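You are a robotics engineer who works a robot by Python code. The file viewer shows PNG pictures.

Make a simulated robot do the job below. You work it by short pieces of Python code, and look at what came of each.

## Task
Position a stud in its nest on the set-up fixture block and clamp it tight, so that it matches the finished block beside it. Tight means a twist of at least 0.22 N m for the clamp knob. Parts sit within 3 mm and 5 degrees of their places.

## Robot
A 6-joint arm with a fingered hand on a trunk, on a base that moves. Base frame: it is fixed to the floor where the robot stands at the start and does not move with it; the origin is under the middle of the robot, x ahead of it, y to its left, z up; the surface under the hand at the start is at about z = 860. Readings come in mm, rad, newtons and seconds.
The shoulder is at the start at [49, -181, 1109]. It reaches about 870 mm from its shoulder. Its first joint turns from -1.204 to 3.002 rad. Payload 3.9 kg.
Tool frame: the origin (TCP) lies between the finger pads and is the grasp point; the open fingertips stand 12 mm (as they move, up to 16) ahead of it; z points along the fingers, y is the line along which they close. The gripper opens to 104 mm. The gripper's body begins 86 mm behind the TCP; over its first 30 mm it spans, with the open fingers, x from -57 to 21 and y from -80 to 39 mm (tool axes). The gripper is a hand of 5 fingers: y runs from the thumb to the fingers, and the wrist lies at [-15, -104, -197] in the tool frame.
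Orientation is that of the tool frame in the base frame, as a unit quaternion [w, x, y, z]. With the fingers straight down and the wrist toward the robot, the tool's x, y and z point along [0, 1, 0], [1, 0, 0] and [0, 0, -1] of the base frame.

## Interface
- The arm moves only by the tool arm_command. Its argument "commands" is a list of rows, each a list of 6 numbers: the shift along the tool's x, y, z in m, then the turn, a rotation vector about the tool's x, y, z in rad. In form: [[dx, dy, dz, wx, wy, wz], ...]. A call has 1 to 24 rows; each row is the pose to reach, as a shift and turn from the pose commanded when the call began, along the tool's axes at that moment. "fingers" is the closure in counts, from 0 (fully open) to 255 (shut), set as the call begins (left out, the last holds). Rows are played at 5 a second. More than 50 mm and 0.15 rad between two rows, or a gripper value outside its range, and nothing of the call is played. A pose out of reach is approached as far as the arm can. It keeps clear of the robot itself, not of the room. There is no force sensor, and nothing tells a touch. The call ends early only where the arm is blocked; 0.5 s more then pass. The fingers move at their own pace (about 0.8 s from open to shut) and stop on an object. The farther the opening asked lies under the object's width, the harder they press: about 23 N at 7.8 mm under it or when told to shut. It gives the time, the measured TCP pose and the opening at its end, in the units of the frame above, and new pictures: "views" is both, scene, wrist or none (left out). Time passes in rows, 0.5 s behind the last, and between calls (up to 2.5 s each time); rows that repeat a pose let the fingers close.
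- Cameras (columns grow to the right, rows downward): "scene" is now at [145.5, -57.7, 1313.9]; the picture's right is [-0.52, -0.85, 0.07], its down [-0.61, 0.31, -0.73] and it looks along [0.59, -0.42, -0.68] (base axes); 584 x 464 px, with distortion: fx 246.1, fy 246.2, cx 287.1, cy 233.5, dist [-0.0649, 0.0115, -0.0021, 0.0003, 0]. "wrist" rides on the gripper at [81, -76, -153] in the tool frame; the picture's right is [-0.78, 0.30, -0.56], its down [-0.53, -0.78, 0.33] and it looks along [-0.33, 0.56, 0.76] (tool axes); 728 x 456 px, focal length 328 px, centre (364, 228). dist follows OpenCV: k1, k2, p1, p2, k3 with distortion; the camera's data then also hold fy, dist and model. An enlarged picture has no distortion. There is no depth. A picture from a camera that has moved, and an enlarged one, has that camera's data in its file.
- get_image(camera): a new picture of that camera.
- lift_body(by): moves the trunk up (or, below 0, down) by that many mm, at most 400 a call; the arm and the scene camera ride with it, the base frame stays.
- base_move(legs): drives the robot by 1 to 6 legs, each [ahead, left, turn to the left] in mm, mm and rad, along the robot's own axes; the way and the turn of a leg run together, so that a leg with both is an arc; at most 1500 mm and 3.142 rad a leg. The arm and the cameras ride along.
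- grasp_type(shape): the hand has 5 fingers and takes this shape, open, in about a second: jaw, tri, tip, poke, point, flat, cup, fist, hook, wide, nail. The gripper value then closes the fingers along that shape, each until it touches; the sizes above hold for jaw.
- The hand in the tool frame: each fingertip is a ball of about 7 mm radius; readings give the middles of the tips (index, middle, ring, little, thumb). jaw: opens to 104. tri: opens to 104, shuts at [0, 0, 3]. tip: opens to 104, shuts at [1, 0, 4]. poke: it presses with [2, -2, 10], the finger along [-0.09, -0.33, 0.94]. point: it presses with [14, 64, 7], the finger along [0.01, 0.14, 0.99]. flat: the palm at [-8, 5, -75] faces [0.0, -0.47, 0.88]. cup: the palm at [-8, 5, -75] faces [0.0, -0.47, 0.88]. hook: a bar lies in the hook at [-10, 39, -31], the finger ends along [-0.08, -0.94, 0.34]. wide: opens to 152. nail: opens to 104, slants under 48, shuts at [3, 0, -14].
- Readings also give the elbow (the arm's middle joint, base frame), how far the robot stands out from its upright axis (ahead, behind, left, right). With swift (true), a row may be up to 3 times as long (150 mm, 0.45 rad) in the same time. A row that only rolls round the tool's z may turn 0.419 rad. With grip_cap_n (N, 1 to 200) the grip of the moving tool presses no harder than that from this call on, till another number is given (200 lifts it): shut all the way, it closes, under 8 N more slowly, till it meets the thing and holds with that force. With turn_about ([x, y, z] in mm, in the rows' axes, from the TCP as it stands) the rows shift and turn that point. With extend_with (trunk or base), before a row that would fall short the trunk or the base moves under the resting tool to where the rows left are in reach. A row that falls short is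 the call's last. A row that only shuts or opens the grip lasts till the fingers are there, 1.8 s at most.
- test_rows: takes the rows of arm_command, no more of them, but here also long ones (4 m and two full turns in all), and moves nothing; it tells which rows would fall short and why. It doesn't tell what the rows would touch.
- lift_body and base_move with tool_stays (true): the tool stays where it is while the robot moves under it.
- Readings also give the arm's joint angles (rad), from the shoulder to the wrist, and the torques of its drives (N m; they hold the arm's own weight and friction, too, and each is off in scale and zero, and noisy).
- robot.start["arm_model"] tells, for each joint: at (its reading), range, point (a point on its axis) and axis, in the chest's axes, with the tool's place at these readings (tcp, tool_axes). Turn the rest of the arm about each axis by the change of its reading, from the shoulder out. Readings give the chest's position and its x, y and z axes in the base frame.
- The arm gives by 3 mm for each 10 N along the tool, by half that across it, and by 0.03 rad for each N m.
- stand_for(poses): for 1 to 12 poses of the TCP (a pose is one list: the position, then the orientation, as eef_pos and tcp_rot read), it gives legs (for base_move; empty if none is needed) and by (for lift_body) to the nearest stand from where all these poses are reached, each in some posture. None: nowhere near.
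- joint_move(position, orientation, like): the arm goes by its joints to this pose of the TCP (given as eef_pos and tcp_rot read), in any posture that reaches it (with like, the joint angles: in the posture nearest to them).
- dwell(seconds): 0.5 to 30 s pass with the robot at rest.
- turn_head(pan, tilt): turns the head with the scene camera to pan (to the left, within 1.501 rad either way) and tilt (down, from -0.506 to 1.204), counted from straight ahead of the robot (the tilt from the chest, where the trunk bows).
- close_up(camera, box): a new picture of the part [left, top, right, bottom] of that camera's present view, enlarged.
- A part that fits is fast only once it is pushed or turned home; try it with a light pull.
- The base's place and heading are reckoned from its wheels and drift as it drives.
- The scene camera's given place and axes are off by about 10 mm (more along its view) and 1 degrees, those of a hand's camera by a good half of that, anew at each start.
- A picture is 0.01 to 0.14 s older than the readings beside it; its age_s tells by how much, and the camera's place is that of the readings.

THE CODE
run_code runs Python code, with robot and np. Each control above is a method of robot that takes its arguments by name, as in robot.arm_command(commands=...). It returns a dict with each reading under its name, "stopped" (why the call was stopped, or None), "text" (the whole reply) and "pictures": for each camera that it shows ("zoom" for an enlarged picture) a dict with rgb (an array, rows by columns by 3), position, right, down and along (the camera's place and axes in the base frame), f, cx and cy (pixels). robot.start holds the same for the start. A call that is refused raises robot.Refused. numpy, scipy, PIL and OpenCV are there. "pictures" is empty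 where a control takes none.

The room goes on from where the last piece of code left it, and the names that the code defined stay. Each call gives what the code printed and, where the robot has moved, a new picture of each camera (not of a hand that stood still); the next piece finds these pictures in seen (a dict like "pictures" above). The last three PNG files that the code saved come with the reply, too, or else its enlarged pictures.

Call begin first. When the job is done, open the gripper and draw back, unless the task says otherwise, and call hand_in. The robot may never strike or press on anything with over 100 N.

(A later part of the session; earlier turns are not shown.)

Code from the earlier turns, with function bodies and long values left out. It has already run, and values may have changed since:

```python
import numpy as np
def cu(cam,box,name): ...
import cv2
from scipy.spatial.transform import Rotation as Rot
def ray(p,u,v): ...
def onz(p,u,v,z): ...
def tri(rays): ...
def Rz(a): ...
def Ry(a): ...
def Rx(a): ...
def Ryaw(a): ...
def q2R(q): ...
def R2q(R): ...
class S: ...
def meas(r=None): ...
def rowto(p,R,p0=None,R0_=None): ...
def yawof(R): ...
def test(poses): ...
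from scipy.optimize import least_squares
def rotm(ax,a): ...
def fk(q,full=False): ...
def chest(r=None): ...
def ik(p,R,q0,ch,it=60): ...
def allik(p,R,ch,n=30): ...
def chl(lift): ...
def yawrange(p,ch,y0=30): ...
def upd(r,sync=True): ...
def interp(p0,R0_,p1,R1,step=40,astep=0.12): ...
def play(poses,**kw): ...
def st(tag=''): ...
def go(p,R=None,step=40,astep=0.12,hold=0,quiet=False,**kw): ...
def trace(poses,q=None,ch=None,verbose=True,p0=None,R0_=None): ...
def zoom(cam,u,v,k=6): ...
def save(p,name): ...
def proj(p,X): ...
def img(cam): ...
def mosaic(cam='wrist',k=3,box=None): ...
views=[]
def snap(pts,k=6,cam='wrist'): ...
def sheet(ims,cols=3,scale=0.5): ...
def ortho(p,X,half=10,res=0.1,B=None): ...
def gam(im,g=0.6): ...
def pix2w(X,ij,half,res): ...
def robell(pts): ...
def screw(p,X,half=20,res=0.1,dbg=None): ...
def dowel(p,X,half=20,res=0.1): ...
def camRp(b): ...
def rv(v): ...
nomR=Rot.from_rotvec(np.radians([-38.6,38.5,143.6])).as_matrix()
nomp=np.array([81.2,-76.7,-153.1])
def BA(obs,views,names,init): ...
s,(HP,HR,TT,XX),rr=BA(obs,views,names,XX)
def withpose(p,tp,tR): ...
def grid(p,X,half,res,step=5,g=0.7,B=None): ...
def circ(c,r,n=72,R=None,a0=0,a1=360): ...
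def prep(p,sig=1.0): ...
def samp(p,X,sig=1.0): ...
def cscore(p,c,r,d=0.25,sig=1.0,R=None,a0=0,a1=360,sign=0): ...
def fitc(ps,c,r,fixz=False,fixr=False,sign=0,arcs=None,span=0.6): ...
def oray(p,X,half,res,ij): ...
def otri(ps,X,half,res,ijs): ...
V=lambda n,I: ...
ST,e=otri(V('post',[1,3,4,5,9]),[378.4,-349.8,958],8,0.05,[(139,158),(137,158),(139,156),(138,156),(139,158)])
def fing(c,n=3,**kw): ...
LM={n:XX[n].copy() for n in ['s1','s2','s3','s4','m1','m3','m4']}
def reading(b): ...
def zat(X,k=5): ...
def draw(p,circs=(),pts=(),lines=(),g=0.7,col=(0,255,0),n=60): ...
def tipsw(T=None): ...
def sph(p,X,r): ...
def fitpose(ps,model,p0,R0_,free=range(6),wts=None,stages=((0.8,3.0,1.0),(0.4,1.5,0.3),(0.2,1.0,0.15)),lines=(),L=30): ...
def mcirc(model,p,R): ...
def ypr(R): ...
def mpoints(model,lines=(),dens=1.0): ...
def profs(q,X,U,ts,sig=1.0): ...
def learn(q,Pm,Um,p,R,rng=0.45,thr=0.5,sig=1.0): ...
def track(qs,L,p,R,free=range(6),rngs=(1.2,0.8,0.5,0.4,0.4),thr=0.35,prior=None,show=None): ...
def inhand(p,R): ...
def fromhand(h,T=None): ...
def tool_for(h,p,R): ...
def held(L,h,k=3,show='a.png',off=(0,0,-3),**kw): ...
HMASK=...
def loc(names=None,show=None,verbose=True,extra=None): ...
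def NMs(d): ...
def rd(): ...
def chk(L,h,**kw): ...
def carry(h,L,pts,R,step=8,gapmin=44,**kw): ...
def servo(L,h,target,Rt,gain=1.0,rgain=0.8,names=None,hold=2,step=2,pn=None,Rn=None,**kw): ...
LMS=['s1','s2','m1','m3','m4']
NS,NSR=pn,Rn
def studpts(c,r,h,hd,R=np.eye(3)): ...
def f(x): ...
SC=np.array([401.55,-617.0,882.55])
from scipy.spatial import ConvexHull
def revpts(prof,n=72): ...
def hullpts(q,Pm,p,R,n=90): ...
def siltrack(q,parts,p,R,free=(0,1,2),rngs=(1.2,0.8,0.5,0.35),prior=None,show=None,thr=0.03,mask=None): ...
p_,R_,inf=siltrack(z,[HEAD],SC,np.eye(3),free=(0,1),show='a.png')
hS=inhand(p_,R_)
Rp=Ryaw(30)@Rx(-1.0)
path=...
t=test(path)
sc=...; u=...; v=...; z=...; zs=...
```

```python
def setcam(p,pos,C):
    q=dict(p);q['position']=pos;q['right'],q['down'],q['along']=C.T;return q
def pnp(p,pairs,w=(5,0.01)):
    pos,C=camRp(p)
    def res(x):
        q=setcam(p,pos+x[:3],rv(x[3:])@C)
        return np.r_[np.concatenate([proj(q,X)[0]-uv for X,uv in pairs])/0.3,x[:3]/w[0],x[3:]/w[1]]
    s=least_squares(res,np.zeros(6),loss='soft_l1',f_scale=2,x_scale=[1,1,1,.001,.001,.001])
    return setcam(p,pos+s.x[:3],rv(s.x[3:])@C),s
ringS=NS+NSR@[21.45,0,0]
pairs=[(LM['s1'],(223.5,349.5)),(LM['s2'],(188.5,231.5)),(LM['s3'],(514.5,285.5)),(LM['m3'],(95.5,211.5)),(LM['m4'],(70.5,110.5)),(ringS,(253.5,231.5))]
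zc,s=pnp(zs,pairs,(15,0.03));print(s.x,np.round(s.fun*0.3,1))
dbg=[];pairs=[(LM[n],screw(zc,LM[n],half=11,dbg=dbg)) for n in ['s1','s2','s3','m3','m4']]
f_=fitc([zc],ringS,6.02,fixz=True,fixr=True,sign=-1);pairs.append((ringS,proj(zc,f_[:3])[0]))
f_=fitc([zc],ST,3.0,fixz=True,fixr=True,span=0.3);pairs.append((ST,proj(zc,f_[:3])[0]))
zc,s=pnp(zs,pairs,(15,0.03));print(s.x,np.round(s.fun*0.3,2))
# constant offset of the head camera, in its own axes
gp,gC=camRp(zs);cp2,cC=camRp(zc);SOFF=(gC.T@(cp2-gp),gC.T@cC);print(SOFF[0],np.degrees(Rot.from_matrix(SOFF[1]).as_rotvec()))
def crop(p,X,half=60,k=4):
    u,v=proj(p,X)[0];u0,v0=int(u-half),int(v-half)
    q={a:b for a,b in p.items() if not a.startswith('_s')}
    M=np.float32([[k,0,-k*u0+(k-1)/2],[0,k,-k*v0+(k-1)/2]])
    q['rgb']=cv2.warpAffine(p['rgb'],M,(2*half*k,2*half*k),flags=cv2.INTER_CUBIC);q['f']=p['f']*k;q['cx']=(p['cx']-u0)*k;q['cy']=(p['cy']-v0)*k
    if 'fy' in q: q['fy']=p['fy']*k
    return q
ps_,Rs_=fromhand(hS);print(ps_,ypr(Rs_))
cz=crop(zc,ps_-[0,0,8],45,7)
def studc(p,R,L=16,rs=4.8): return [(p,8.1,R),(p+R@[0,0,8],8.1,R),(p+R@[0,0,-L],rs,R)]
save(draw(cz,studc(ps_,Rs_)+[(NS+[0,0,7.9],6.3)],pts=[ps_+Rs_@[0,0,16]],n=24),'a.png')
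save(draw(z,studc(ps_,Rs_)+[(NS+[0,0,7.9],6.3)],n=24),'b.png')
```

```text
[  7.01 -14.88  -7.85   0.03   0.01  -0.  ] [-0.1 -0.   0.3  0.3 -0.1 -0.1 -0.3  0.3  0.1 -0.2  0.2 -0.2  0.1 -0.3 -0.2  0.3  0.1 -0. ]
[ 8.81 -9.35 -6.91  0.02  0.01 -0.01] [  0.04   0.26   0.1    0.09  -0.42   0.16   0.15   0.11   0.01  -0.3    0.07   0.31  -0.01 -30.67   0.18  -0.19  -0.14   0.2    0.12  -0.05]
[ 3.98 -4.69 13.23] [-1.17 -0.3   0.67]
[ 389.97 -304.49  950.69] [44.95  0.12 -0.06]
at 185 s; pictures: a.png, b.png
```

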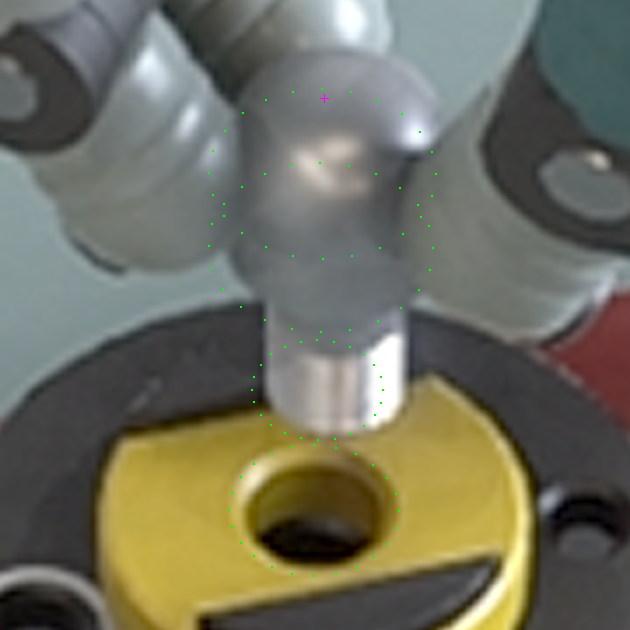

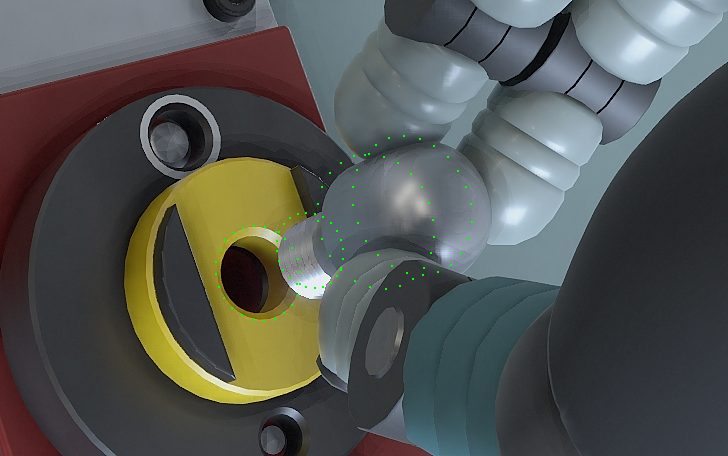

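```python
pairs=pairs[:-1];zc,s=pnp(zs,pairs,(15,0.03));print(np.round(s.fun*0.3,2))
gp,gC=camRp(zs);cp2,cC=camRp(zc);SOFF=(gC.T@(cp2-gp),gC.T@cC);print(SOFF[0],np.degrees(Rot.from_matrix(SOFF[1]).as_rotvec()))
cz2=dict(cz);cz2=setcam(cz2,cp2,cC)
def hulld(q,P3,uvs):
    uv=proj(q,P3);H=ConvexHull(uv).equations
    sc=((P3.mean(0)-q['position'])@q['along'])/q['f']
    return (np.array(uvs,float)@H[:,:2].T+H[:,2]).max(1)*sc
def SH(L,rs): return revpts([(rs,0),(rs,-L+0.7),(rs-0.7,-L)])
ob_sh=[(cz2,[(268,320),(268,380),(408,330),(407,385),(335,434),(290,421),(380,423)]),(z,[(279,258),(290,287),(310,215),(290,228),(312,299)])]
ob_hd=[(cz2,[(338,48),(290,58),(400,68),(335,352),(290,340),(385,330)]),(z,[(321,225),(330,185),(360,161),(425,143),(491,205),(470,160),(483,243),(326,258)])]
def f(x):
    p=ps_+x[:3];R=rv([x[3]/15,x[4]/15,0])@Rs_
    o=[hulld(q,p+SH(x[5],x[6])@R.T,u)/(0.15 if q is cz2 else 0.08) for q,u in ob_sh]+[hulld(q,p+revpts([(x[7],0)]+[(x[7]*np.cos(a),x[8]+x[7]*np.sin(a)) for a in np.linspace(0,np.pi/2,16)])@R.T,u)/(0.15 if q is cz2 else 0.08) for q,u in ob_hd]
    return np.r_[np.concatenate(o),(x[7]-8.05)/0.1,(x[8]-8)/0.3,x[3:5]/0.8]
s=least_squares(f,[0,0,0,0,0,16,4.9,8.05,8],loss='soft_l1');x=s.x;print(x,np.round(s.fun,1),np.sqrt(np.diag(np.linalg.inv(s.jac.T@s.jac))))
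p1=ps_+x[:3];R1=rv([x[3]/15,x[4]/15,0])@Rs_;SL,SR=x[5],x[6]
print('tip',p1+R1@[0,0,-SL],'hole',NS,ypr(R1))
save(draw(cz2,studc(p1,R1,SL-0.5,SR)+[(NS+[0,0,7.9],6.3)],n=24),'a.png')
save(draw(z,studc(p1,R1,SL-0.5,SR)+[(NS+[0,0,7.9],6.3)],n=24),'b.png')
```

```text
[-0.04  0.03  0.05  0.04 -0.05  0.01  0.02  0.1  -0.02 -0.07  0.03 -0.12  0.14 -0.18 -0.19  0.19  0.09 -0.05]
[ 4.48 -1.6  14.05] [-0.96 -0.34  0.67]
[ 0.11 -1.25 -1.67  0.    0.74 14.68  5.11  8.11  9.22] [-1.4 -0.7  1.1  0.6  0.6  0.3  0.8 -0.5  0.2  2.3 -0.4 -2.1 -0.1 -0.8  0.5  9.7  6.7  3.3 -4.5 -0.8  3.5 -1.9  1.   2.2 -1.2 -0.2  0.6  4.1  0.
  0.9] [0.34 0.13 0.77 0.16 0.44 0.7  0.11 0.1  0.4 ]
tip [ 389.32 -305.72  934.36] hole [ 390.07 -304.48  912.73] [44.98  2.93 -0.07]
at 185 s; pictures: a.png, b.png
```

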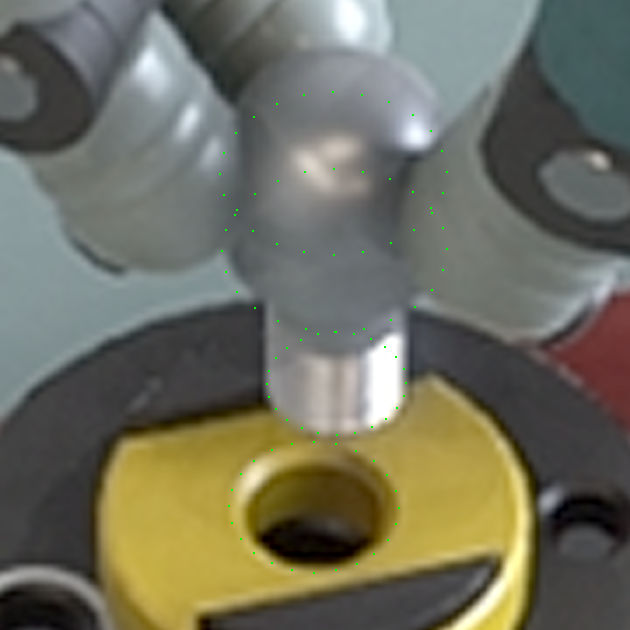

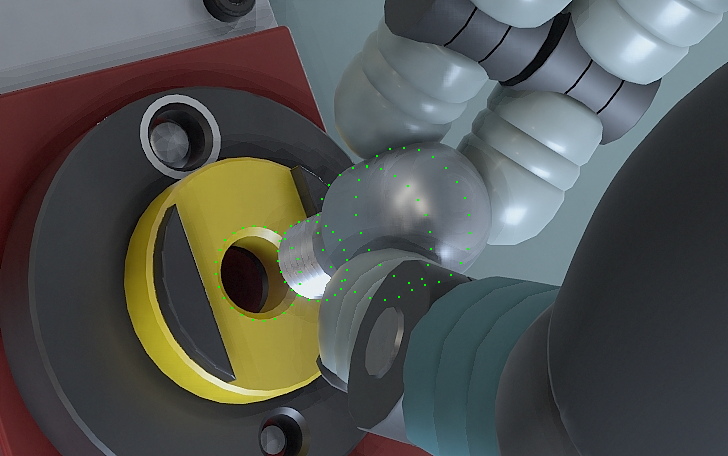

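```python
ob_hd=[(cz2,[(338,48),(290,58),(400,68)]),(z,[(321,225),(330,185),(360,161),(425,143),(491,205),(470,160),(483,243),(326,258)])]
def f(x):
    p=ps_+x[:3];R=rv([x[3]/15,x[4]/15,0])@Rs_
    o=[hulld(q,p+SH(x[5],x[6])@R.T,u)/(0.2 if q is cz2 else 0.1) for q,u in ob_sh]+[hulld(q,p+revpts([(x[7],0)]+[(x[7]*np.cos(a),x[8]+x[7]*np.sin(a)) for a in np.linspace(0,np.pi/2,16)])@R.T,u)/(0.2 if q is cz2 else 0.1) for q,u in ob_hd]
    return np.r_[np.concatenate(o),(x[7]-8.05)/0.1,(x[8]-8)/0.5,x[3:5]/0.25,x[2]/0.5]
s=least_squares(f,[0,0,0,0,0,16,4.9,8.05,8],loss='soft_l1',f_scale=2);x=s.x;print(x,np.round(s.fun,1),np.sqrt(np.diag(np.linalg.inv(s.jac.T@s.jac))))
p1=ps_+x[:3];R1=rv([x[3]/15,x[4]/15,0])@Rs_;SL,SR=x[5],x[6]
print('tip',p1+R1@[0,0,-SL],'hole',NS,ypr(R1))
hS=inhand(p1,R1);print(hS[0])
HEAD=revpts([(x[7],0)]+[(x[7]*np.cos(a),x[8]+x[7]*np.sin(a)) for a in np.linspace(0,np.pi/2,16)]);SHK=SH(SL,SR)
HOLE=np.array([NS[0],NS[1],920.5])
def studstep(zt,gain=0.8,step=2,show=True):
    global hS
    p,R=fromhand(hS);tip=p+R@[0,0,-SL];d=np.r_[HOLE[:2],zt]-tip;d[:2]*=gain
    go(S.p+d,step=step,hold=2,quiet=True);loc(LMS)
    p,R=fromhand(hS);z=zat(p-[0,0,3],5)
    p2,R2,inf=siltrack(z,[HEAD,SHK],p,R,free=(0,1,2),prior=([0.1,0.1,1.0],1),rngs=(0.8,0.5,0.35),show='a.png')
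    print('shift',p2-p,inf,'TIP',p2+R2@[0,0,-SL]-HOLE,'gap',S.last['finger_gap'])
    hS=inhand(p2,R2)
    return z
z=studstep(927);z=studstep(922.5,step=1.5)
sc=img('scene');u,v=proj(sc,[390,-304,925])[0];zs=zoom('scene',u,v,6);save(gam(crop(zs,[390,-304,915],70,4)['rgb']),'c.png')
```

```text
[-0.53 -1.05  0.17 -0.1   0.14 16.14  5.09  8.13  8.57] [-0.6 -0.6  0.6  0.7  0.5  0.5  0.7 -0.7  0.3  1.2 -0.7 -0.8 -0.6 -0.3 -0.9 -1.7  0.   1.4 -2.3  1.3  1.8 -0.6  2.1  0.8  1.1 -0.4  0.6  0.3] [0.22 0.08 0.38 0.09 0.2  0.41 0.08 0.08 0.32]
tip [ 389.25 -305.63  934.72] hole [ 390.07 -304.48  912.73] [44.95  0.65  0.32]
[ 0.23 -0.16 10.69]
loc [ 390.8  -303.99  953.04] -cmd [ 1.07  0.58 -1.23] rot-cmd [ 0.07  0.27 -0.09] -read [0.03 0.17 0.34] {'s1': 0.03, 's2': 0.03, 'm1': 0.03, 'm3': 0.04}
shift [-0.79  0.06  1.33] (87, 113, 0.061) TIP [-0.4   0.71  7.04] gap 9.4
loc [ 390.73 -304.72  949.6 ] -cmd [0.68 0.41 0.37] rot-cmd [ 0.01  0.22 -0.14] -read [-0.5   0.46 -0.03] {'s1': 0.02, 's2': 0.03, 'm1': 0.02, 'm3': 0.02}
shift [-0.01 -0.01  0.01] (79, 113, 0.06) TIP [-0.45 -0.06  3.61] gap 9.4
at 188 s; pictures: scene, wrist, a.png, c.png
```

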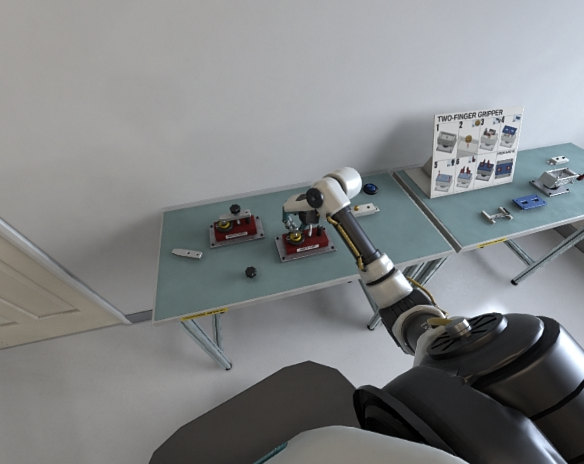

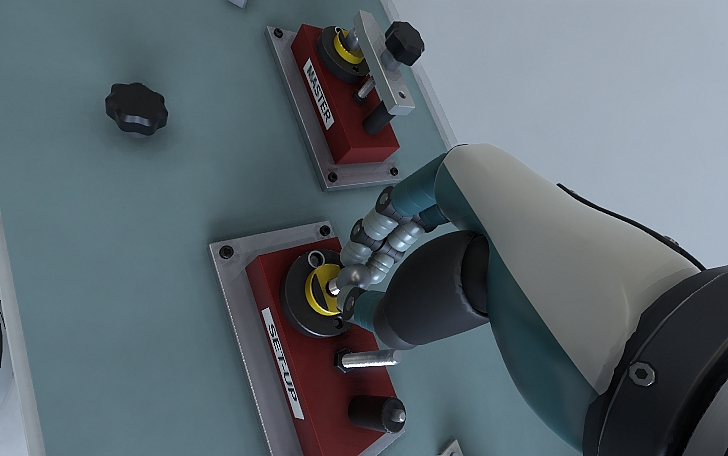

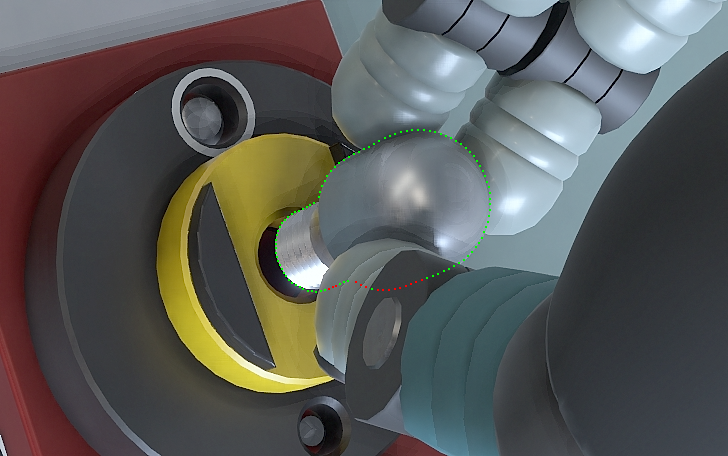

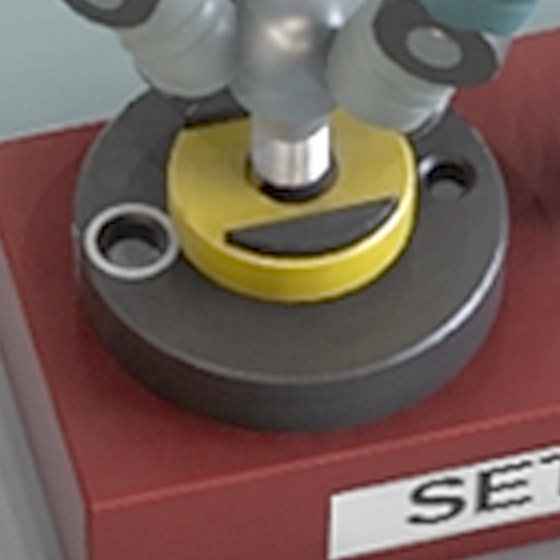

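```python
z=studstep(919.5,gain=0.3,step=1.2)
z=studstep(915,gain=0.3,step=1.2)
sc=img('scene');u,v=proj(sc,[390,-304,925])[0];zs=zoom('scene',u,v,6);save(gam(crop(zs,[390,-304,915],70,4)['rgb']),'c.png')
```

```text
loc [ 389.73 -304.64  943.81] -cmd [-0.46  0.47 -0.81] rot-cmd [-0.01  0.24 -0.13] -read [-0.29  0.63 -0.16] {'s1': 0.02, 's2': 0.02, 'm1': 0.02, 'm3': 0.01}
shift [-0.02 -0.04  0.02] (61, 113, 0.091) TIP [-1.49 -0.03 -2.16] gap 9.4
loc [ 389.77 -305.07  941.28] -cmd [-0.86  0.04 -0.01] rot-cmd [ 0.02  0.25 -0.12] -read [-0.09  0.95 -0.02] {'s1': 0.02, 's2': 0.01, 'm1': 0.03, 'm3': 0.03}
shift [0.07 0.04 0.02] (64, 113, 0.092) TIP [-1.39 -0.4  -4.68] gap 9.4
at 190 s; pictures: scene, wrist, a.png, c.png
```

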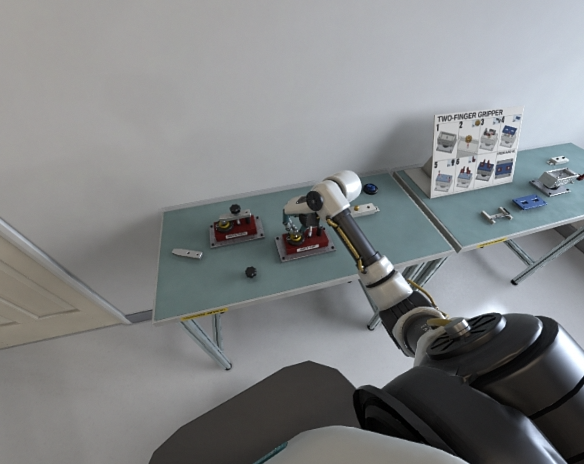

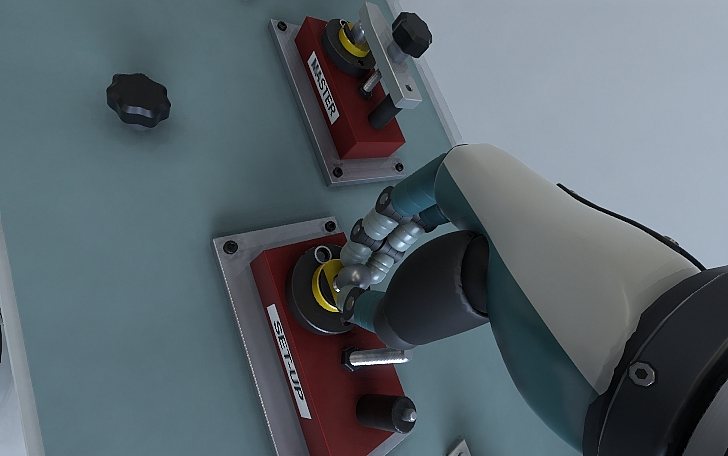

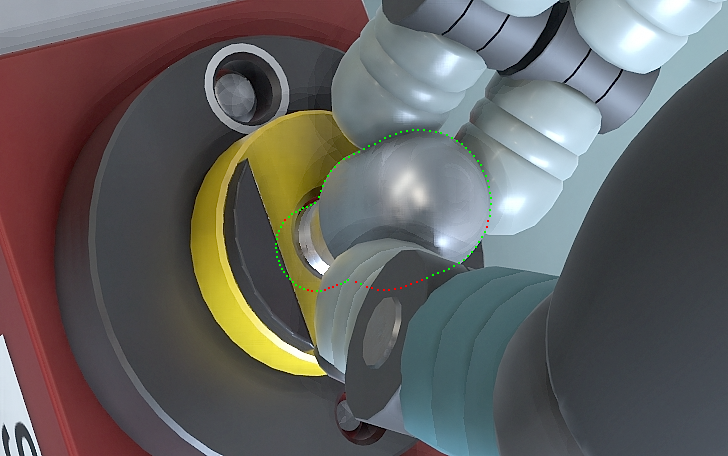

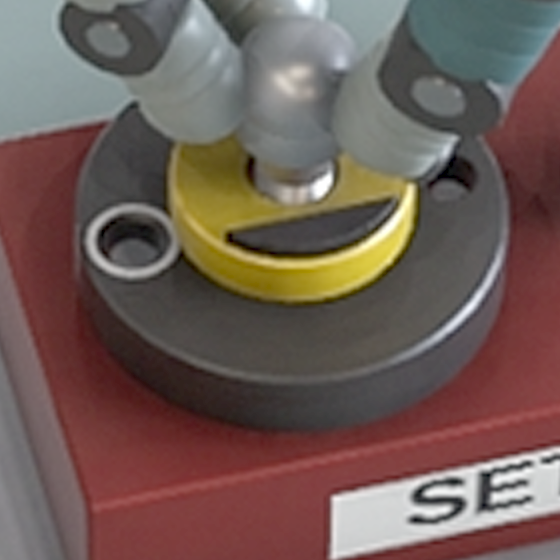

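```python
go(S.p+[0.6,0.2,-6.3],step=1.3,hold=2);loc(LMS);print(S.last['joint torques'],S.last['fingertips'])
p,R=fromhand(hS);z=zat(p-[0,0,3],5);save(draw(z,[(p,8.1),([HOLE[0],HOLE[1],920.5],8.1)],n=24),'a.png')
fing(200,3);fing(175,2)
loc(LMS);z=zat(HOLE+[0,0,5],5)
p2,R2,inf=siltrack(z,[HEAD],HOLE,np.eye(3),free=(2,),rngs=(3,2,1,0.5),show='b.png');print(p2,inf)
```

```text
p [ 390.8 -304.5  934.6] err [-0.43  0.41 -0.38] rot err deg [ 0.02  0.17 -0.16] yaw 29.8 gap 9.4 q [ 0.24  0.47  0.    1.82  0.75 -1.41 -0.36] t 191.7
loc [ 390.9  -304.54  934.65] -cmd [-0.33  0.36 -0.33] rot-cmd [ 0.01  0.24 -0.12] -read [ 0.32 -0.11  0.1 ] {'s1': 0.04, 's2': 0.03, 'm1': 0.05, 'm3': 0.05}
[11.67, 6.48, -0.47, 6.43, -0.32, 0.92, -0.01] [[8.2, 11.3, 3.6], [-9.2, 9.1, 4.1], [-25.9, -4.2, -64.5], [-36.5, -6.2, -70.7], [0.1, -12.4, 2.9]]
loc [ 391.29 -304.34  934.7 ] -cmd [ 0.06  0.56 -0.29] rot-cmd [ 0.02  0.22 -0.12] -read [ 0.4  -0.12  0.19] {'s1': 0.03, 's2': 0.03, 'm1': 0.04, 'm3': 0.04}
[ 390.07 -304.48  921.27] (80, 90, 0.072)
at 194 s; pictures: scene, wrist, a.png, b.png
```

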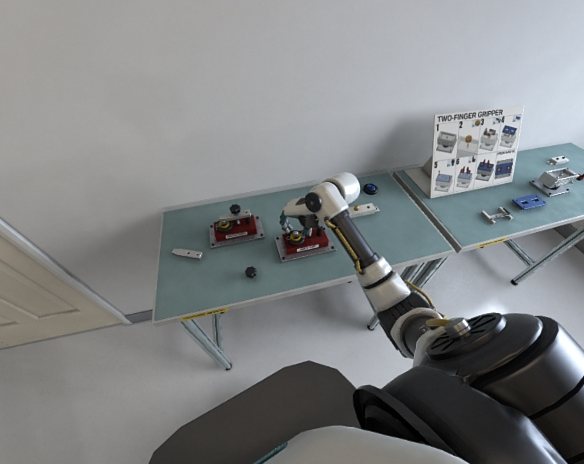

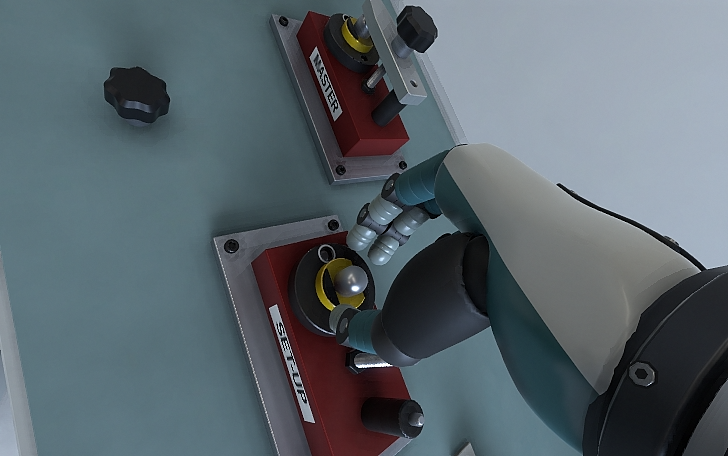

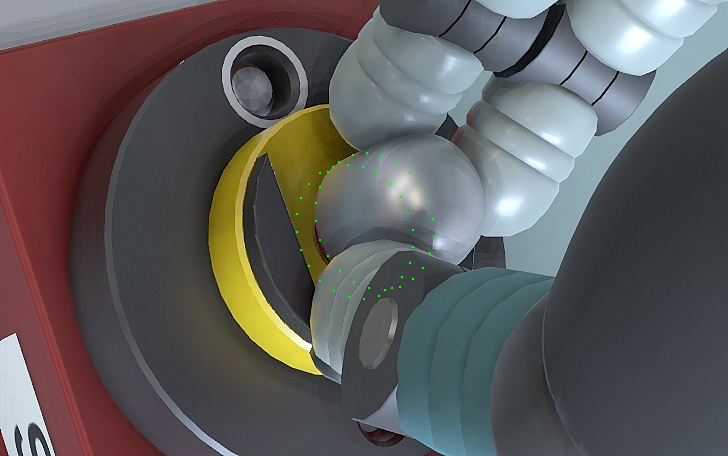

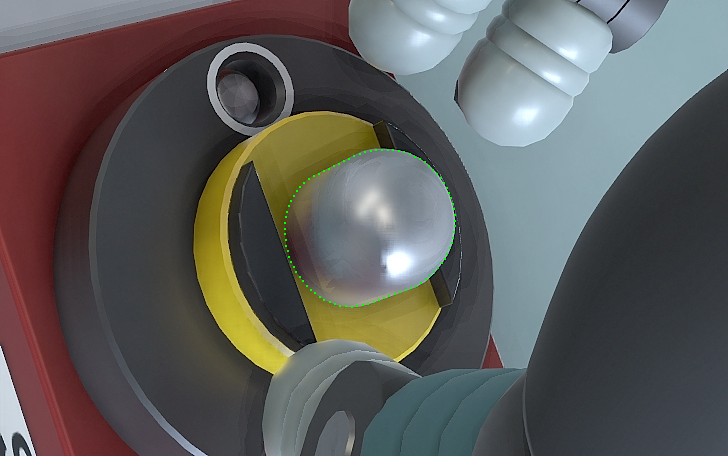

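```python
go(S.p+[0,0,25],step=8,quiet=True);go([S.p[0],S.p[1],1000],step=20,quiet=True);go([395,-300,1000],Ryaw(-45),hold=2)
loc();z2=zat(HOLE+[0,0,5],6)
def f(x):
    return np.concatenate([np.cross(siltrack(q,[HEAD],np.r_[x],np.eye(3),free=(0,1),rngs=(1.5,1,0.5))[0]-x,q['along']) for q in (z,z2)])
rs=[]
for q in (z,z2):
    p2,_,inf=siltrack(q,[HEAD],HOLE+[0,0,0.5],np.eye(3),free=(0,1),rngs=(1.5,1,0.5),show='a.png');print(p2,inf);d=p2-q['position'];rs.append((q['position'],d/np.linalg.norm(d)))
print('stud base',tri(rs))
# strap from the stored views
sp=[views[i]['c']['strap'] for i in (0,3,4,5,6)]
h1=tri([ray(sp[0],50,1111-912),ray(sp[4],1093-728,1120-912)]);h2=tri([ray(sp[0],102,1250-912),ray(sp[4],1128-728,1211-912)]);print(h1,h2)
c1=fitc(sp,onz(sp[4],1093-728,1120-912,870.5),5.5);c2=fitc(sp,onz(sp[4],1128-728,1211-912,870.5),4.0);print(c1,c2,np.degrees(np.arctan2(*(c1-c2)[[1,0]])),np.linalg.norm((c1-c2)[:2]))
def reach(dx,dy,lift,poses):
    ch=chest();ch=(ch[0]+[dx,dy,lift],ch[1]);q,e=ik(*poses[0],S.last['joint angles'],ch)
    out=[]
    for i in range(1,len(poses)):
        q,ok=trace([poses[i]],q,ch,False,*poses[i-1]);out.append((ok,np.round(q,1).tolist()))
    return out
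poses=[([395,-300,1000],Ryaw(-15)),([380,-345,945],Ryaw(-15)),([380,-150,1000],Ryaw(-25)),([540,15,1000],Ryaw(-38)),([540,15,870],Ryaw(-38))]
for dx,dy in [(0,0),(0,100),(0,160),(0,220),(50,160)]:
    print(dx,dy,reach(dx,dy,0,poses))
```

```text
p [ 395.1 -299.7 1000.1] err [0.1 0.3 0.1] rot err deg [-0.   -0.   -0.23] yaw -45.2 gap 32.6 q [ 0.39 -0.01  0.    1.82 -0.46 -1.7   0.61] t 199.5
loc [ 394.95 -299.32  999.37] -cmd [-0.05  0.68 -0.63] rot-cmd [-0.04 -0.02 -0.13] -read [ 0.41  0.2  -0.92] {'s1': 0.07, 's2': 0.05, 'm3': 0.04, 'm4': 0.04}
[ 390.24 -304.53  921.  ] (76, 90, 0.066)
[ 390.52 -304.43  921.  ] (69, 90, 0.088)
stud base (array([ 390.51, -304.6 ,  920.6 ]), [np.float64(0.022850670907310244), np.float64(0.022850670907278475)])
(array([529.07,  10.09, 871.32]), [np.float64(0.05128182462391178), np.float64(0.051281824624149874)]) (array([508.33, -15.76, 872.4 ]), [np.float64(0.012384312171102243), np.float64(0.012384312171350458)])
[528.06   8.95 871.81   4.24] [507.89 -15.85 871.83   3.25] 50.87653533680178 31.97232923364422
0 0 [(True, [0.2, 0.4, 0.0, 1.9, 0.2, -1.4, 0.4]), (False, [0.3, -0.4, 0.0, 1.9, -0.7, -1.5, 0.2]), (False, [0.9, -0.4, 0.0, 0.8, -0.9, -1.4, 1.1]), (False, [1.1, -0.4, 0.0, 0.0, -1.0, -1.0, 1.6])]
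0 100 [(True, [0.1, 0.7, 0.0, 1.8, 0.5, -1.2, 0.4]), (True, [0.3, -0.1, 0.0, 2.0, -0.3, -1.7, 0.3]), (True, [0.8, -0.4, 0.0, 1.0, -0.8, -1.4, 0.9]), (True, [0.8, -0.3, 0.0, 0.6, -0.8, -1.1, 1.1])]
0 160 [(True, [0.1, 0.8, 0.0, 1.6, 0.6, -1.1, 0.3]), (True, [0.3, 0.2, 0.0, 2.0, -0.1, -1.7, 0.4]), (True, [0.8, -0.3, 0.0, 1.1, -0.7, -1.4, 0.8]), (True, [0.7, -0.2, 0.0, 0.8, -0.7, -1.1, 1.0])]
0 220 [(True, [0.2, 0.9, 0.0, 1.4, 0.8, -1.1, 0.2]), (True, [0.3, 0.4, 0.0, 2.0, 0.1, -1.6, 0.5]), (True, [0.8, -0.2, 0.0, 1.1, -0.6, -1.4, 0.7]), (True, [0.7, -0.1, 0.0, 0.8, -0.6, -1.1, 0.9])]
50 160 [(True, [-0.2, 1.1, 0.0, 1.8, 0.7, -0.9, 0.6]), (True, [0.2, 0.2, 0.0, 2.2, -0.1, -1.7, 0.4]), (True, [0.6, -0.3, 0.0, 1.4, -0.7, -1.5, 0.7]), (True, [0.5, -0.3, 0.0, 1.1, -0.7, -1.2, 0.9])]
at 200 s; pictures: scene, wrist, a.png
```

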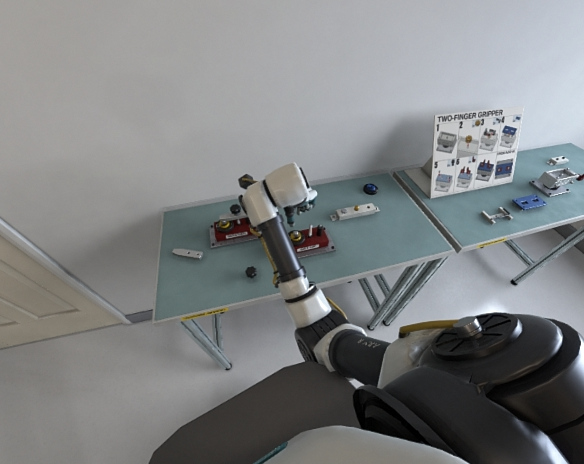

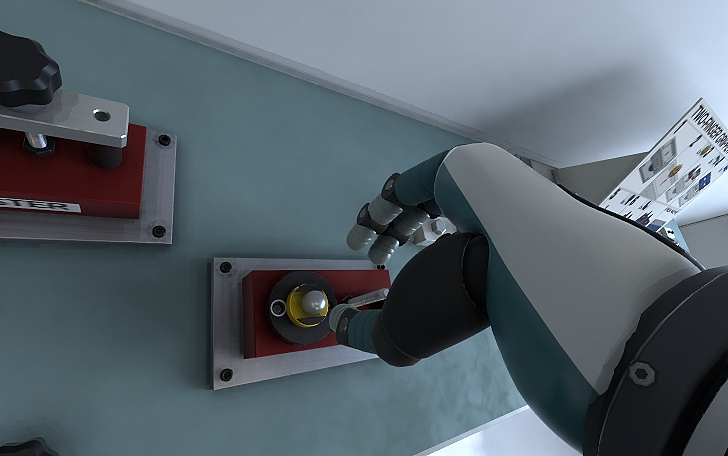

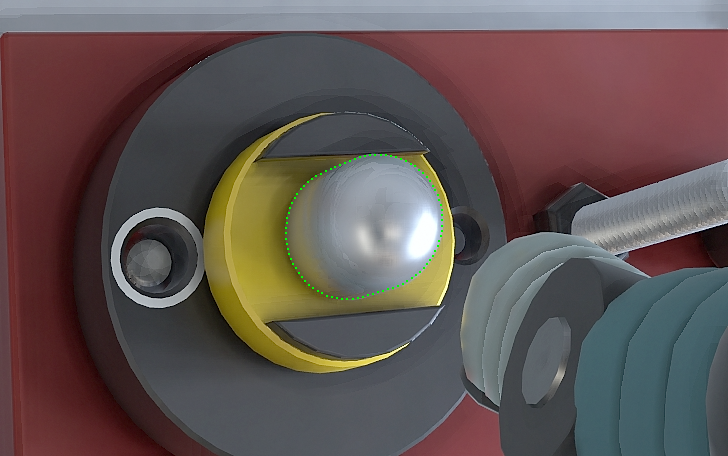

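```python
go([400,-330,1050],Ryaw(0),hold=1)
r=upd(robot.base_move(legs=[[0,150,0]]));print(r['text'])
r=robot.turn_head(pan=-0.55,tilt=0.85);S.last=r
S.W=(np.eye(3),np.zeros(3))
def meas(r=None):
    r=r or S.last
    return S.W[0]@np.array(r['eef_pos'],float)+S.W[1],S.W[0]@q2R(r['tcp_rot'])
def chest(r=None):
    r=r or S.last
    return S.W[0]@np.array(r['chest position'])+S.W[1],S.W[0]@np.array(r['chest axes']).T
def reading(b):
    tp,tR=meas();gp,gR=camRp(b);gp=S.W[0]@gp+S.W[1];gR=S.W[0]@gR;R2=gR@nomR.T
    R=rv(0.5*Rot.from_matrix(R2@tR.T).as_rotvec())@tR
    return (tp+gp-R@nomp)/2,R
def scam(p):
    gp,gC=camRp(p);gp=S.W[0]@gp+S.W[1];gC=S.W[0]@gC
    return setcam(p,gp+gC@SOFF[0],gC@SOFF[1])
def szat(X,k=6):
    sc=scam(img('scene'));u,v=proj(sc,X)[0];return scam(zoom('scene',u,v,k))
rd();save(draw(S.cb,pts=list(LM.values())),'a.png')
```

```text
p [ 399.5 -329.7 1048.5] err [-0.5  0.3 -1.5] rot err deg [-0.08  0.41 -0.  ] yaw -0.0 gap 32.6 q [ 0.4   0.44  0.    2.    0.42 -1.71  0.17] t 201.5
clock: 203.4
eef_pos: [400.2, -176.4, 1049.0]
tcp_rot: [0.001, 0.706, 0.708, 0.001]
finger_gap: 32.6
shape: tri
fingertips: [[8.9, 23.4, 3.9], [-8.5, 22.7, 3.9], [-24.8, -7.5, -55.9], [-36.2, -8.0, -61.8], [-1.2, -23.7, 3.0]]
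joint angles: [0.393, 0.44, 0.0, 2.0, 0.426, -1.702, 0.178]
joint torques: [12.0, 6.45, -0.48, 4.96, -0.66, 0.71, 0.0]
elbow: [50.3, -169.1, 1052.3]
trunk travel left (down, up): [-418.0, 39.0]
robot x, y, heading: [-96.5, 154.1, 0.002]
stands out: [560.0, 284.0, 284.0, 391.0]
chest position: [-129.7, 147.7, 1315.7]
chest axes: [[1.0, 0.0033, -0.0056], [-0.0033, 1.0, 0.0016], [0.0057, -0.0016, 1.0]]
head pan, tilt: [-0.501, 0.85]
at 204 s; pictures: scene, wrist, a.png
```

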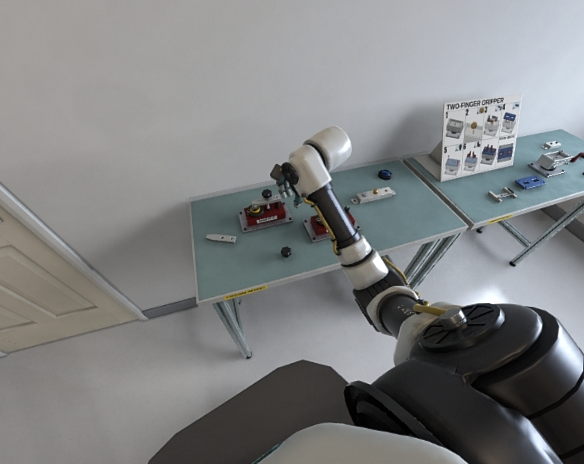

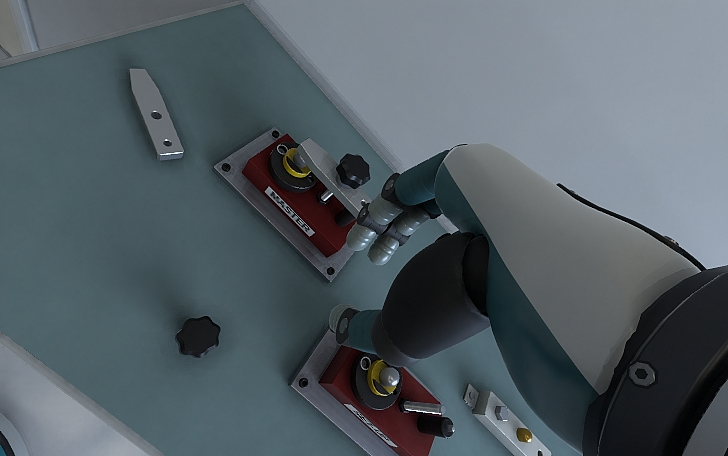

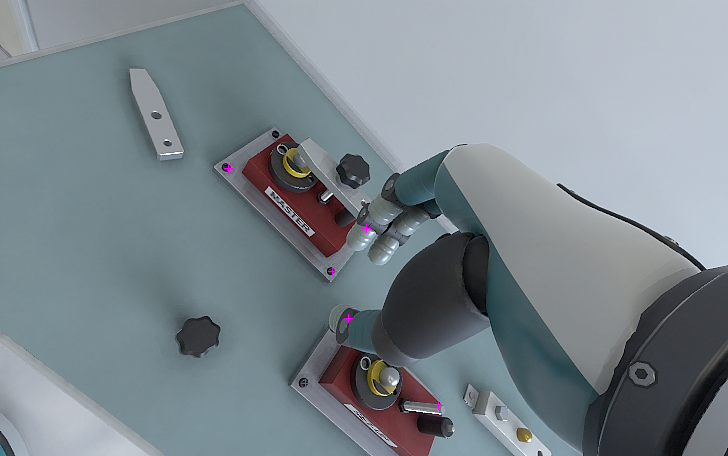

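```python
LM['m2']=LM['m1']+LM['m4']-LM['m3']
def gather(names,extra={}):
    b=img('wrist');tp,tR=reading(b);cb=withpose(b,tp,tR);ob=[];dbg=[]
    for n in names:
        X=LM[n];u,v=proj(cb,X)[0]
        if not(14<u<714 and 14<v<442) or cv2.pointPolygonTest(HMASK,(float(u),float(v)),True)>-14: continue
        z=withpose(zoom('wrist',u,v,6),tp,tR);uv=screw(z,X,half=15,dbg=dbg)
        ob.append((n,X,(uv[0]-z['cx'])/z['f'],(uv[1]-z['cy'])/z['f']))
    ex={}
    for n,(X,k) in extra.items():
        u,v=proj(cb,X)[0]
        if 14<u<714 and 14<v<442: ex[n]=zoom('wrist',u,v,k)
    return dict(T=(tp,tR),ob=ob,dbg=dbg,ex=ex,b=b)
def register(G):
    c=np.array([400,-250,0.])
    def un(x):
        Wr=rv([0,0,x[3]/300]);Wt=c-Wr@c+np.r_[x[:2],x[2]]
        return Wr,Wt,[(Wr@g['T'][0]+Wt+x[4+6*i:7+6*i],rv(x[7+6*i:10+6*i]/300)@Wr@g['T'][1]) for i,g in enumerate(G)]
    def res(x):
        Wr,Wt,T=un(x);o=[]
        for g,(p,R) in zip(G,T):
            for n,X,a,b_ in g['ob']:
                cc=(R@HR).T@(X-p-R@HP);o+=[(cc[0]/cc[2]-a)*cc[2]/0.08,(cc[1]/cc[2]-b_)*cc[2]/0.08]
        w=x[4:].reshape(-1,6)
        return np.r_[o,(w[:,:3]/0.45).ravel(),(w[:,3:]/0.24).ravel(),x[2]/0.3]
    s=least_squares(res,np.zeros(4+6*len(G)),loss='cauchy',f_scale=40);s=least_squares(res,s.x,loss='cauchy',f_scale=3)
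    Wr,Wt,T=un(s.x);n=sum(len(g['ob']) for g in G)
    print('shift',s.x[:3],'turn deg',np.degrees(s.x[3]/300),'res',np.round(np.linalg.norm(s.fun[:2*n].reshape(-1,2),axis=1)*0.08,2),s.x[4:].reshape(-1,6))
    S.W=(Wr@S.W[0],Wr@S.W[1]+Wt);S.p=Wr@S.p+Wt;S.R=Wr@S.R
    for g,t in zip(G,T): g['c']={n:withpose(q,*t) for n,q in g['ex'].items()};g['Tw']=t
EX={'strap':([535,18,872],3.5),'knob':([364,-138,880],5),'mk':([541,-172,970],5)}
G=[gather(['s1','m1','m2','m3'],EX)]
path=[([420,-200,1020],Ryaw(40)),([400,-180,1010],Ryaw(-30)),([400,-100,1010],Ryaw(-45)),([470,-40,1020],Ryaw(-38))]
t=test(path);print(t.split('\n')[0])
if 'every row' in t:
    for p,R in path:
        go(p,R,hold=2,quiet=True);G.append(gather(['s1','s2','s3','m1','m2','m3'],EX))
    print([[o[0] for o in g['ob']] for g in G],[list(g['ex']) for g in G])
    save(sheet(sum([g['dbg'] for g in G],[]),10,1),'a.png')
    register(G)
    save(sheet([gam(g['c']['knob']['rgb']) for g in G if 'knob' in g['c']],2,1),'b.png')
    save(sheet([gam(g['c']['strap']['rgb']) for g in G if 'strap' in g['c']],2,1),'c.png')
```

```text
would fall short: row 4 (row 4: the arm would meet the robot's body; short by 72.0 mm and 0.105 rad; another posture of the arm reaches the last pose; with extend_with the robot looks for a place from which the rows are in reach)
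at 204 s; pictures: scene, wrist, 670_zoom.png, 671_zoom.png, 672_zoom.png
```

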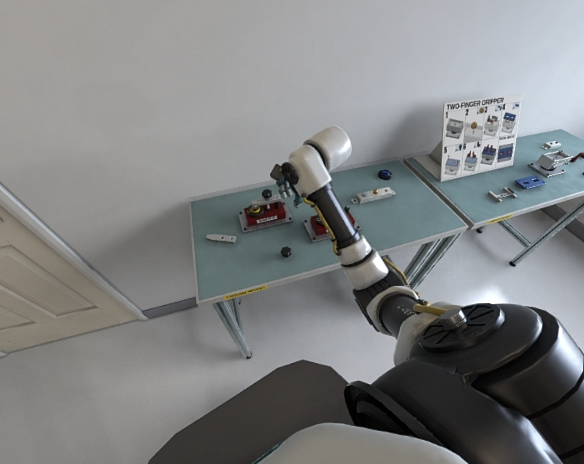

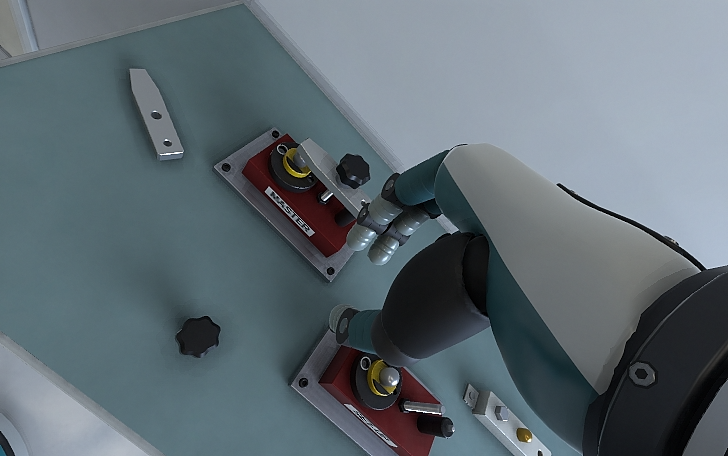

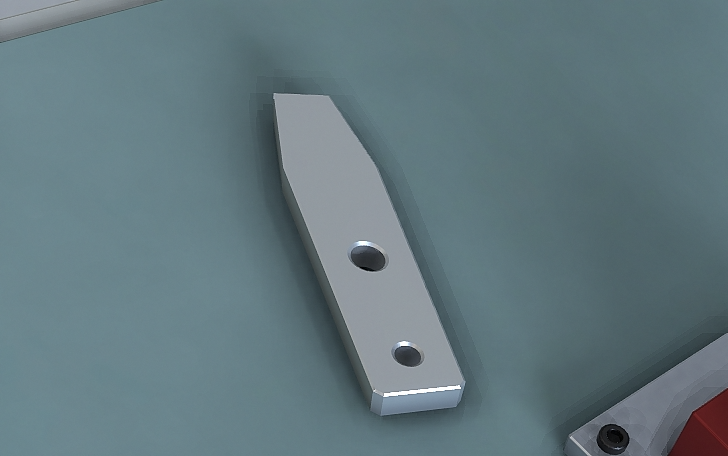

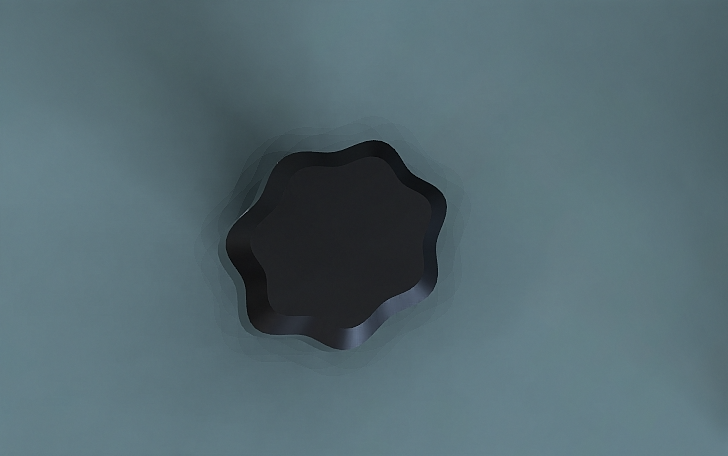

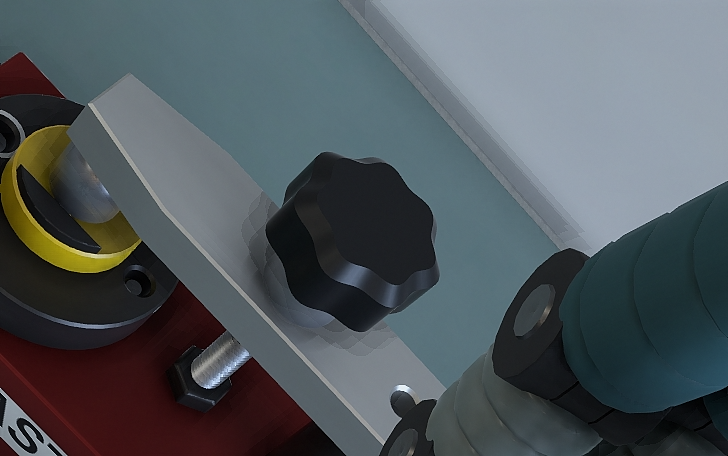

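```python
def T1(path): return test(path).split('\n')[0]
for yaw in [-38,-25,-10]:
    print(yaw,T1([([500,-100,1030],Ryaw(0)),([533,15,1020],Ryaw(0)),([533,15,1020],Ryaw(yaw)),([533,15,940],Ryaw(yaw)),([533,15,871],Ryaw(yaw))]))
print(T1([([380,-345,1020],Ryaw(-15)),([380,-345,945],Ryaw(-15))]))
print(T1([([533,15,1020],Ryaw(0)),([533,15,900],Ryaw(0)),([533,15,880],Ryaw(-38))]))
r=robot.stand_for(poses=[[533,15,871]+[float(x) for x in R2q(Ryaw(-39))],[533,15,980]+[float(x) for x in R2q(Ryaw(-39))],[380,-345,945]+[float(x) for x in R2q(Ryaw(-15))]]);print(r['text'])
```

```text
-38 would fall short: row 3, 4, 5 (row 3: the arm would meet the robot's body; short by 0.0 mm and 0.262 rad; another posture of the arm reaches the last pose; with extend_with the robot looks for a place from which the rows are in reach)
-25 would fall short: row 4, 5 (row 4: the arm would meet the robot's body; short by 78.0 mm and 0.035 rad; another posture of the arm reaches the last pose; with extend_with the robot looks for a place from which the rows are in reach)
-10 every row is in reach
every row is in reach
every row is in reach
legs: [[75.0, 75.0, 0.0]]
by: 0.0
at 204 s; pictures: scene, wrist
```

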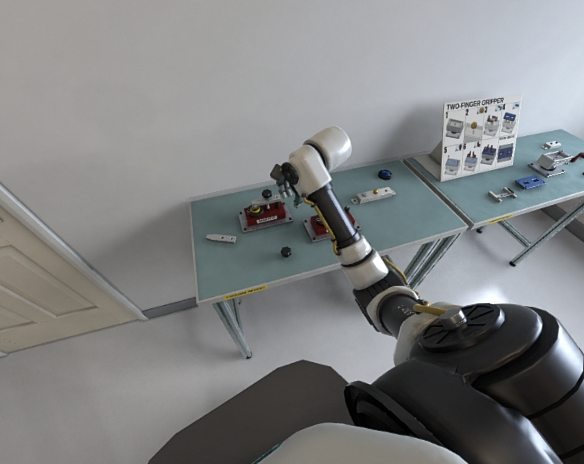

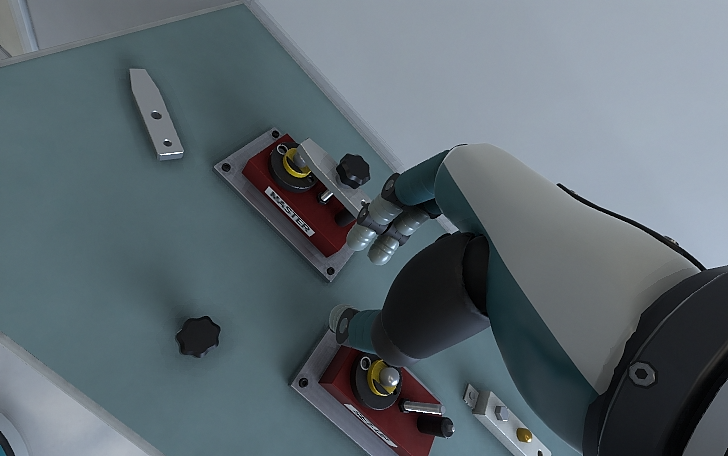

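```python
r=upd(robot.base_move(legs=[[50,90,0]]));st()
r=robot.turn_head(pan=-0.7,tilt=0.85);S.last=r
print(T1([([533,15,1020],Ryaw(-20)),([533,15,980],Ryaw(-39)),([533,15,940],Ryaw(-39)),([533,15,869],Ryaw(-39)),([533,15,900],Ryaw(-39)),([440,-50,900],Ryaw(-25)),([430,-200,930],Ryaw(-15)),([380,-345,985],Ryaw(-15)),([380,-345,945],Ryaw(-15))]))
print(T1([([420,-200,1020],Ryaw(30)),([400,-180,1010],Ryaw(-30)),([400,-100,1010],Ryaw(-45)),([470,-40,1020],Ryaw(-38))]))
```

```text
p [ 449.1  -85.3 1049. ] err [0. 0. 0.] rot err deg [0. 0. 0.] yaw 0.1 gap 32.6 q [ 0.39  0.44  0.    2.    0.43 -1.7   0.18] t 206.3
every row is in reach
every row is in reach
at 207 s; pictures: scene, wrist
```

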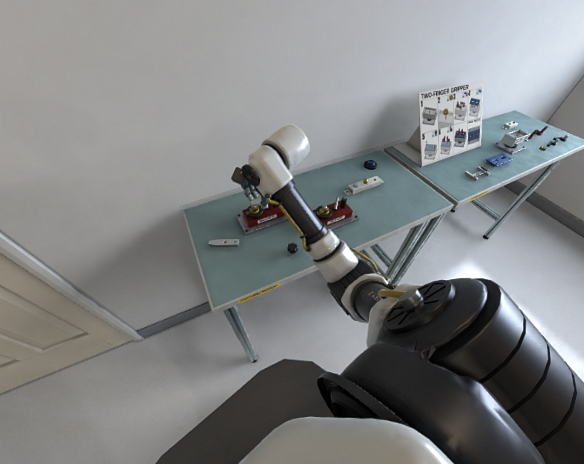

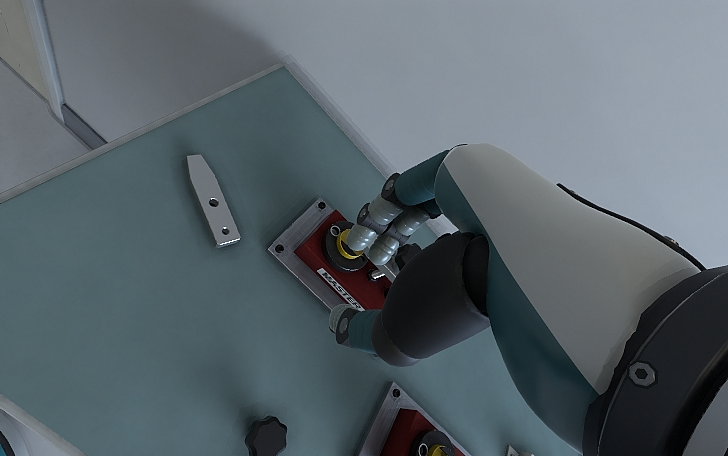

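```python
path=[([400,-300,1030],Ryaw(0)),([420,-200,1020],Ryaw(30)),([400,-180,1010],Ryaw(-30)),([400,-100,1010],Ryaw(-45)),([470,-40,1020],Ryaw(-38))]
G=[gather(['m1','m2','s2'],EX)]
t=T1(path);print(t)
if 'every row' in t:
    for p,R in path:
        go(p,R,hold=2,quiet=True);G.append(gather(['s1','s2','s3','m1','m2','m3'],EX))
    print([[o[0] for o in g['ob']] for g in G],[list(g['ex']) for g in G])
    save(sheet(sum([g['dbg'] for g in G],[]),10,1),'a.png')
    register(G)
    save(sheet([gam(g['c']['knob']['rgb']) for g in G if 'knob' in g['c']],2,1),'b.png')
    save(sheet([gam(g['c']['strap']['rgb']) for g in G if 'strap' in g['c']],2,1),'c.png')
```

```text
every row is in reach
[['m1', 'm2'], ['s1', 's2', 'm1', 'm2', 'm3'], ['s1', 'm1', 'm2', 'm3'], ['s2', 'm1', 'm2', 'm3'], ['m1', 'm2'], ['m1', 'm2']] [['strap', 'knob', 'mk'], ['knob', 'mk'], ['strap', 'knob', 'mk'], ['knob', 'mk'], ['strap', 'knob', 'mk'], ['strap', 'knob', 'mk']]
shift [-0.5  -2.82 -0.1 ] turn deg -0.10123299159680549 res [0.   0.01 0.09 0.05 0.08 9.33 0.03 0.04 0.04 8.35 0.03 0.03 0.03 0.06 0.03 0.06 0.05 0.04 0.04] [[-0.46 -0.02 -0.27 -0.    0.11 -0.  ]
 [ 0.12  0.21 -0.03 -0.09 -0.1  -0.24]
 [-0.2   0.88  0.23  0.1   0.02  0.29]
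 [ 0.31 -0.48 -0.36 -0.13  0.11 -0.05]
 [ 0.29 -0.59 -0.   -0.05  0.02 -0.  ]
 [-0.09  0.12  0.19 -0.   -0.06 -0.04]]
at 218 s; pictures: scene, wrist, a.png, b.png, c.png
```

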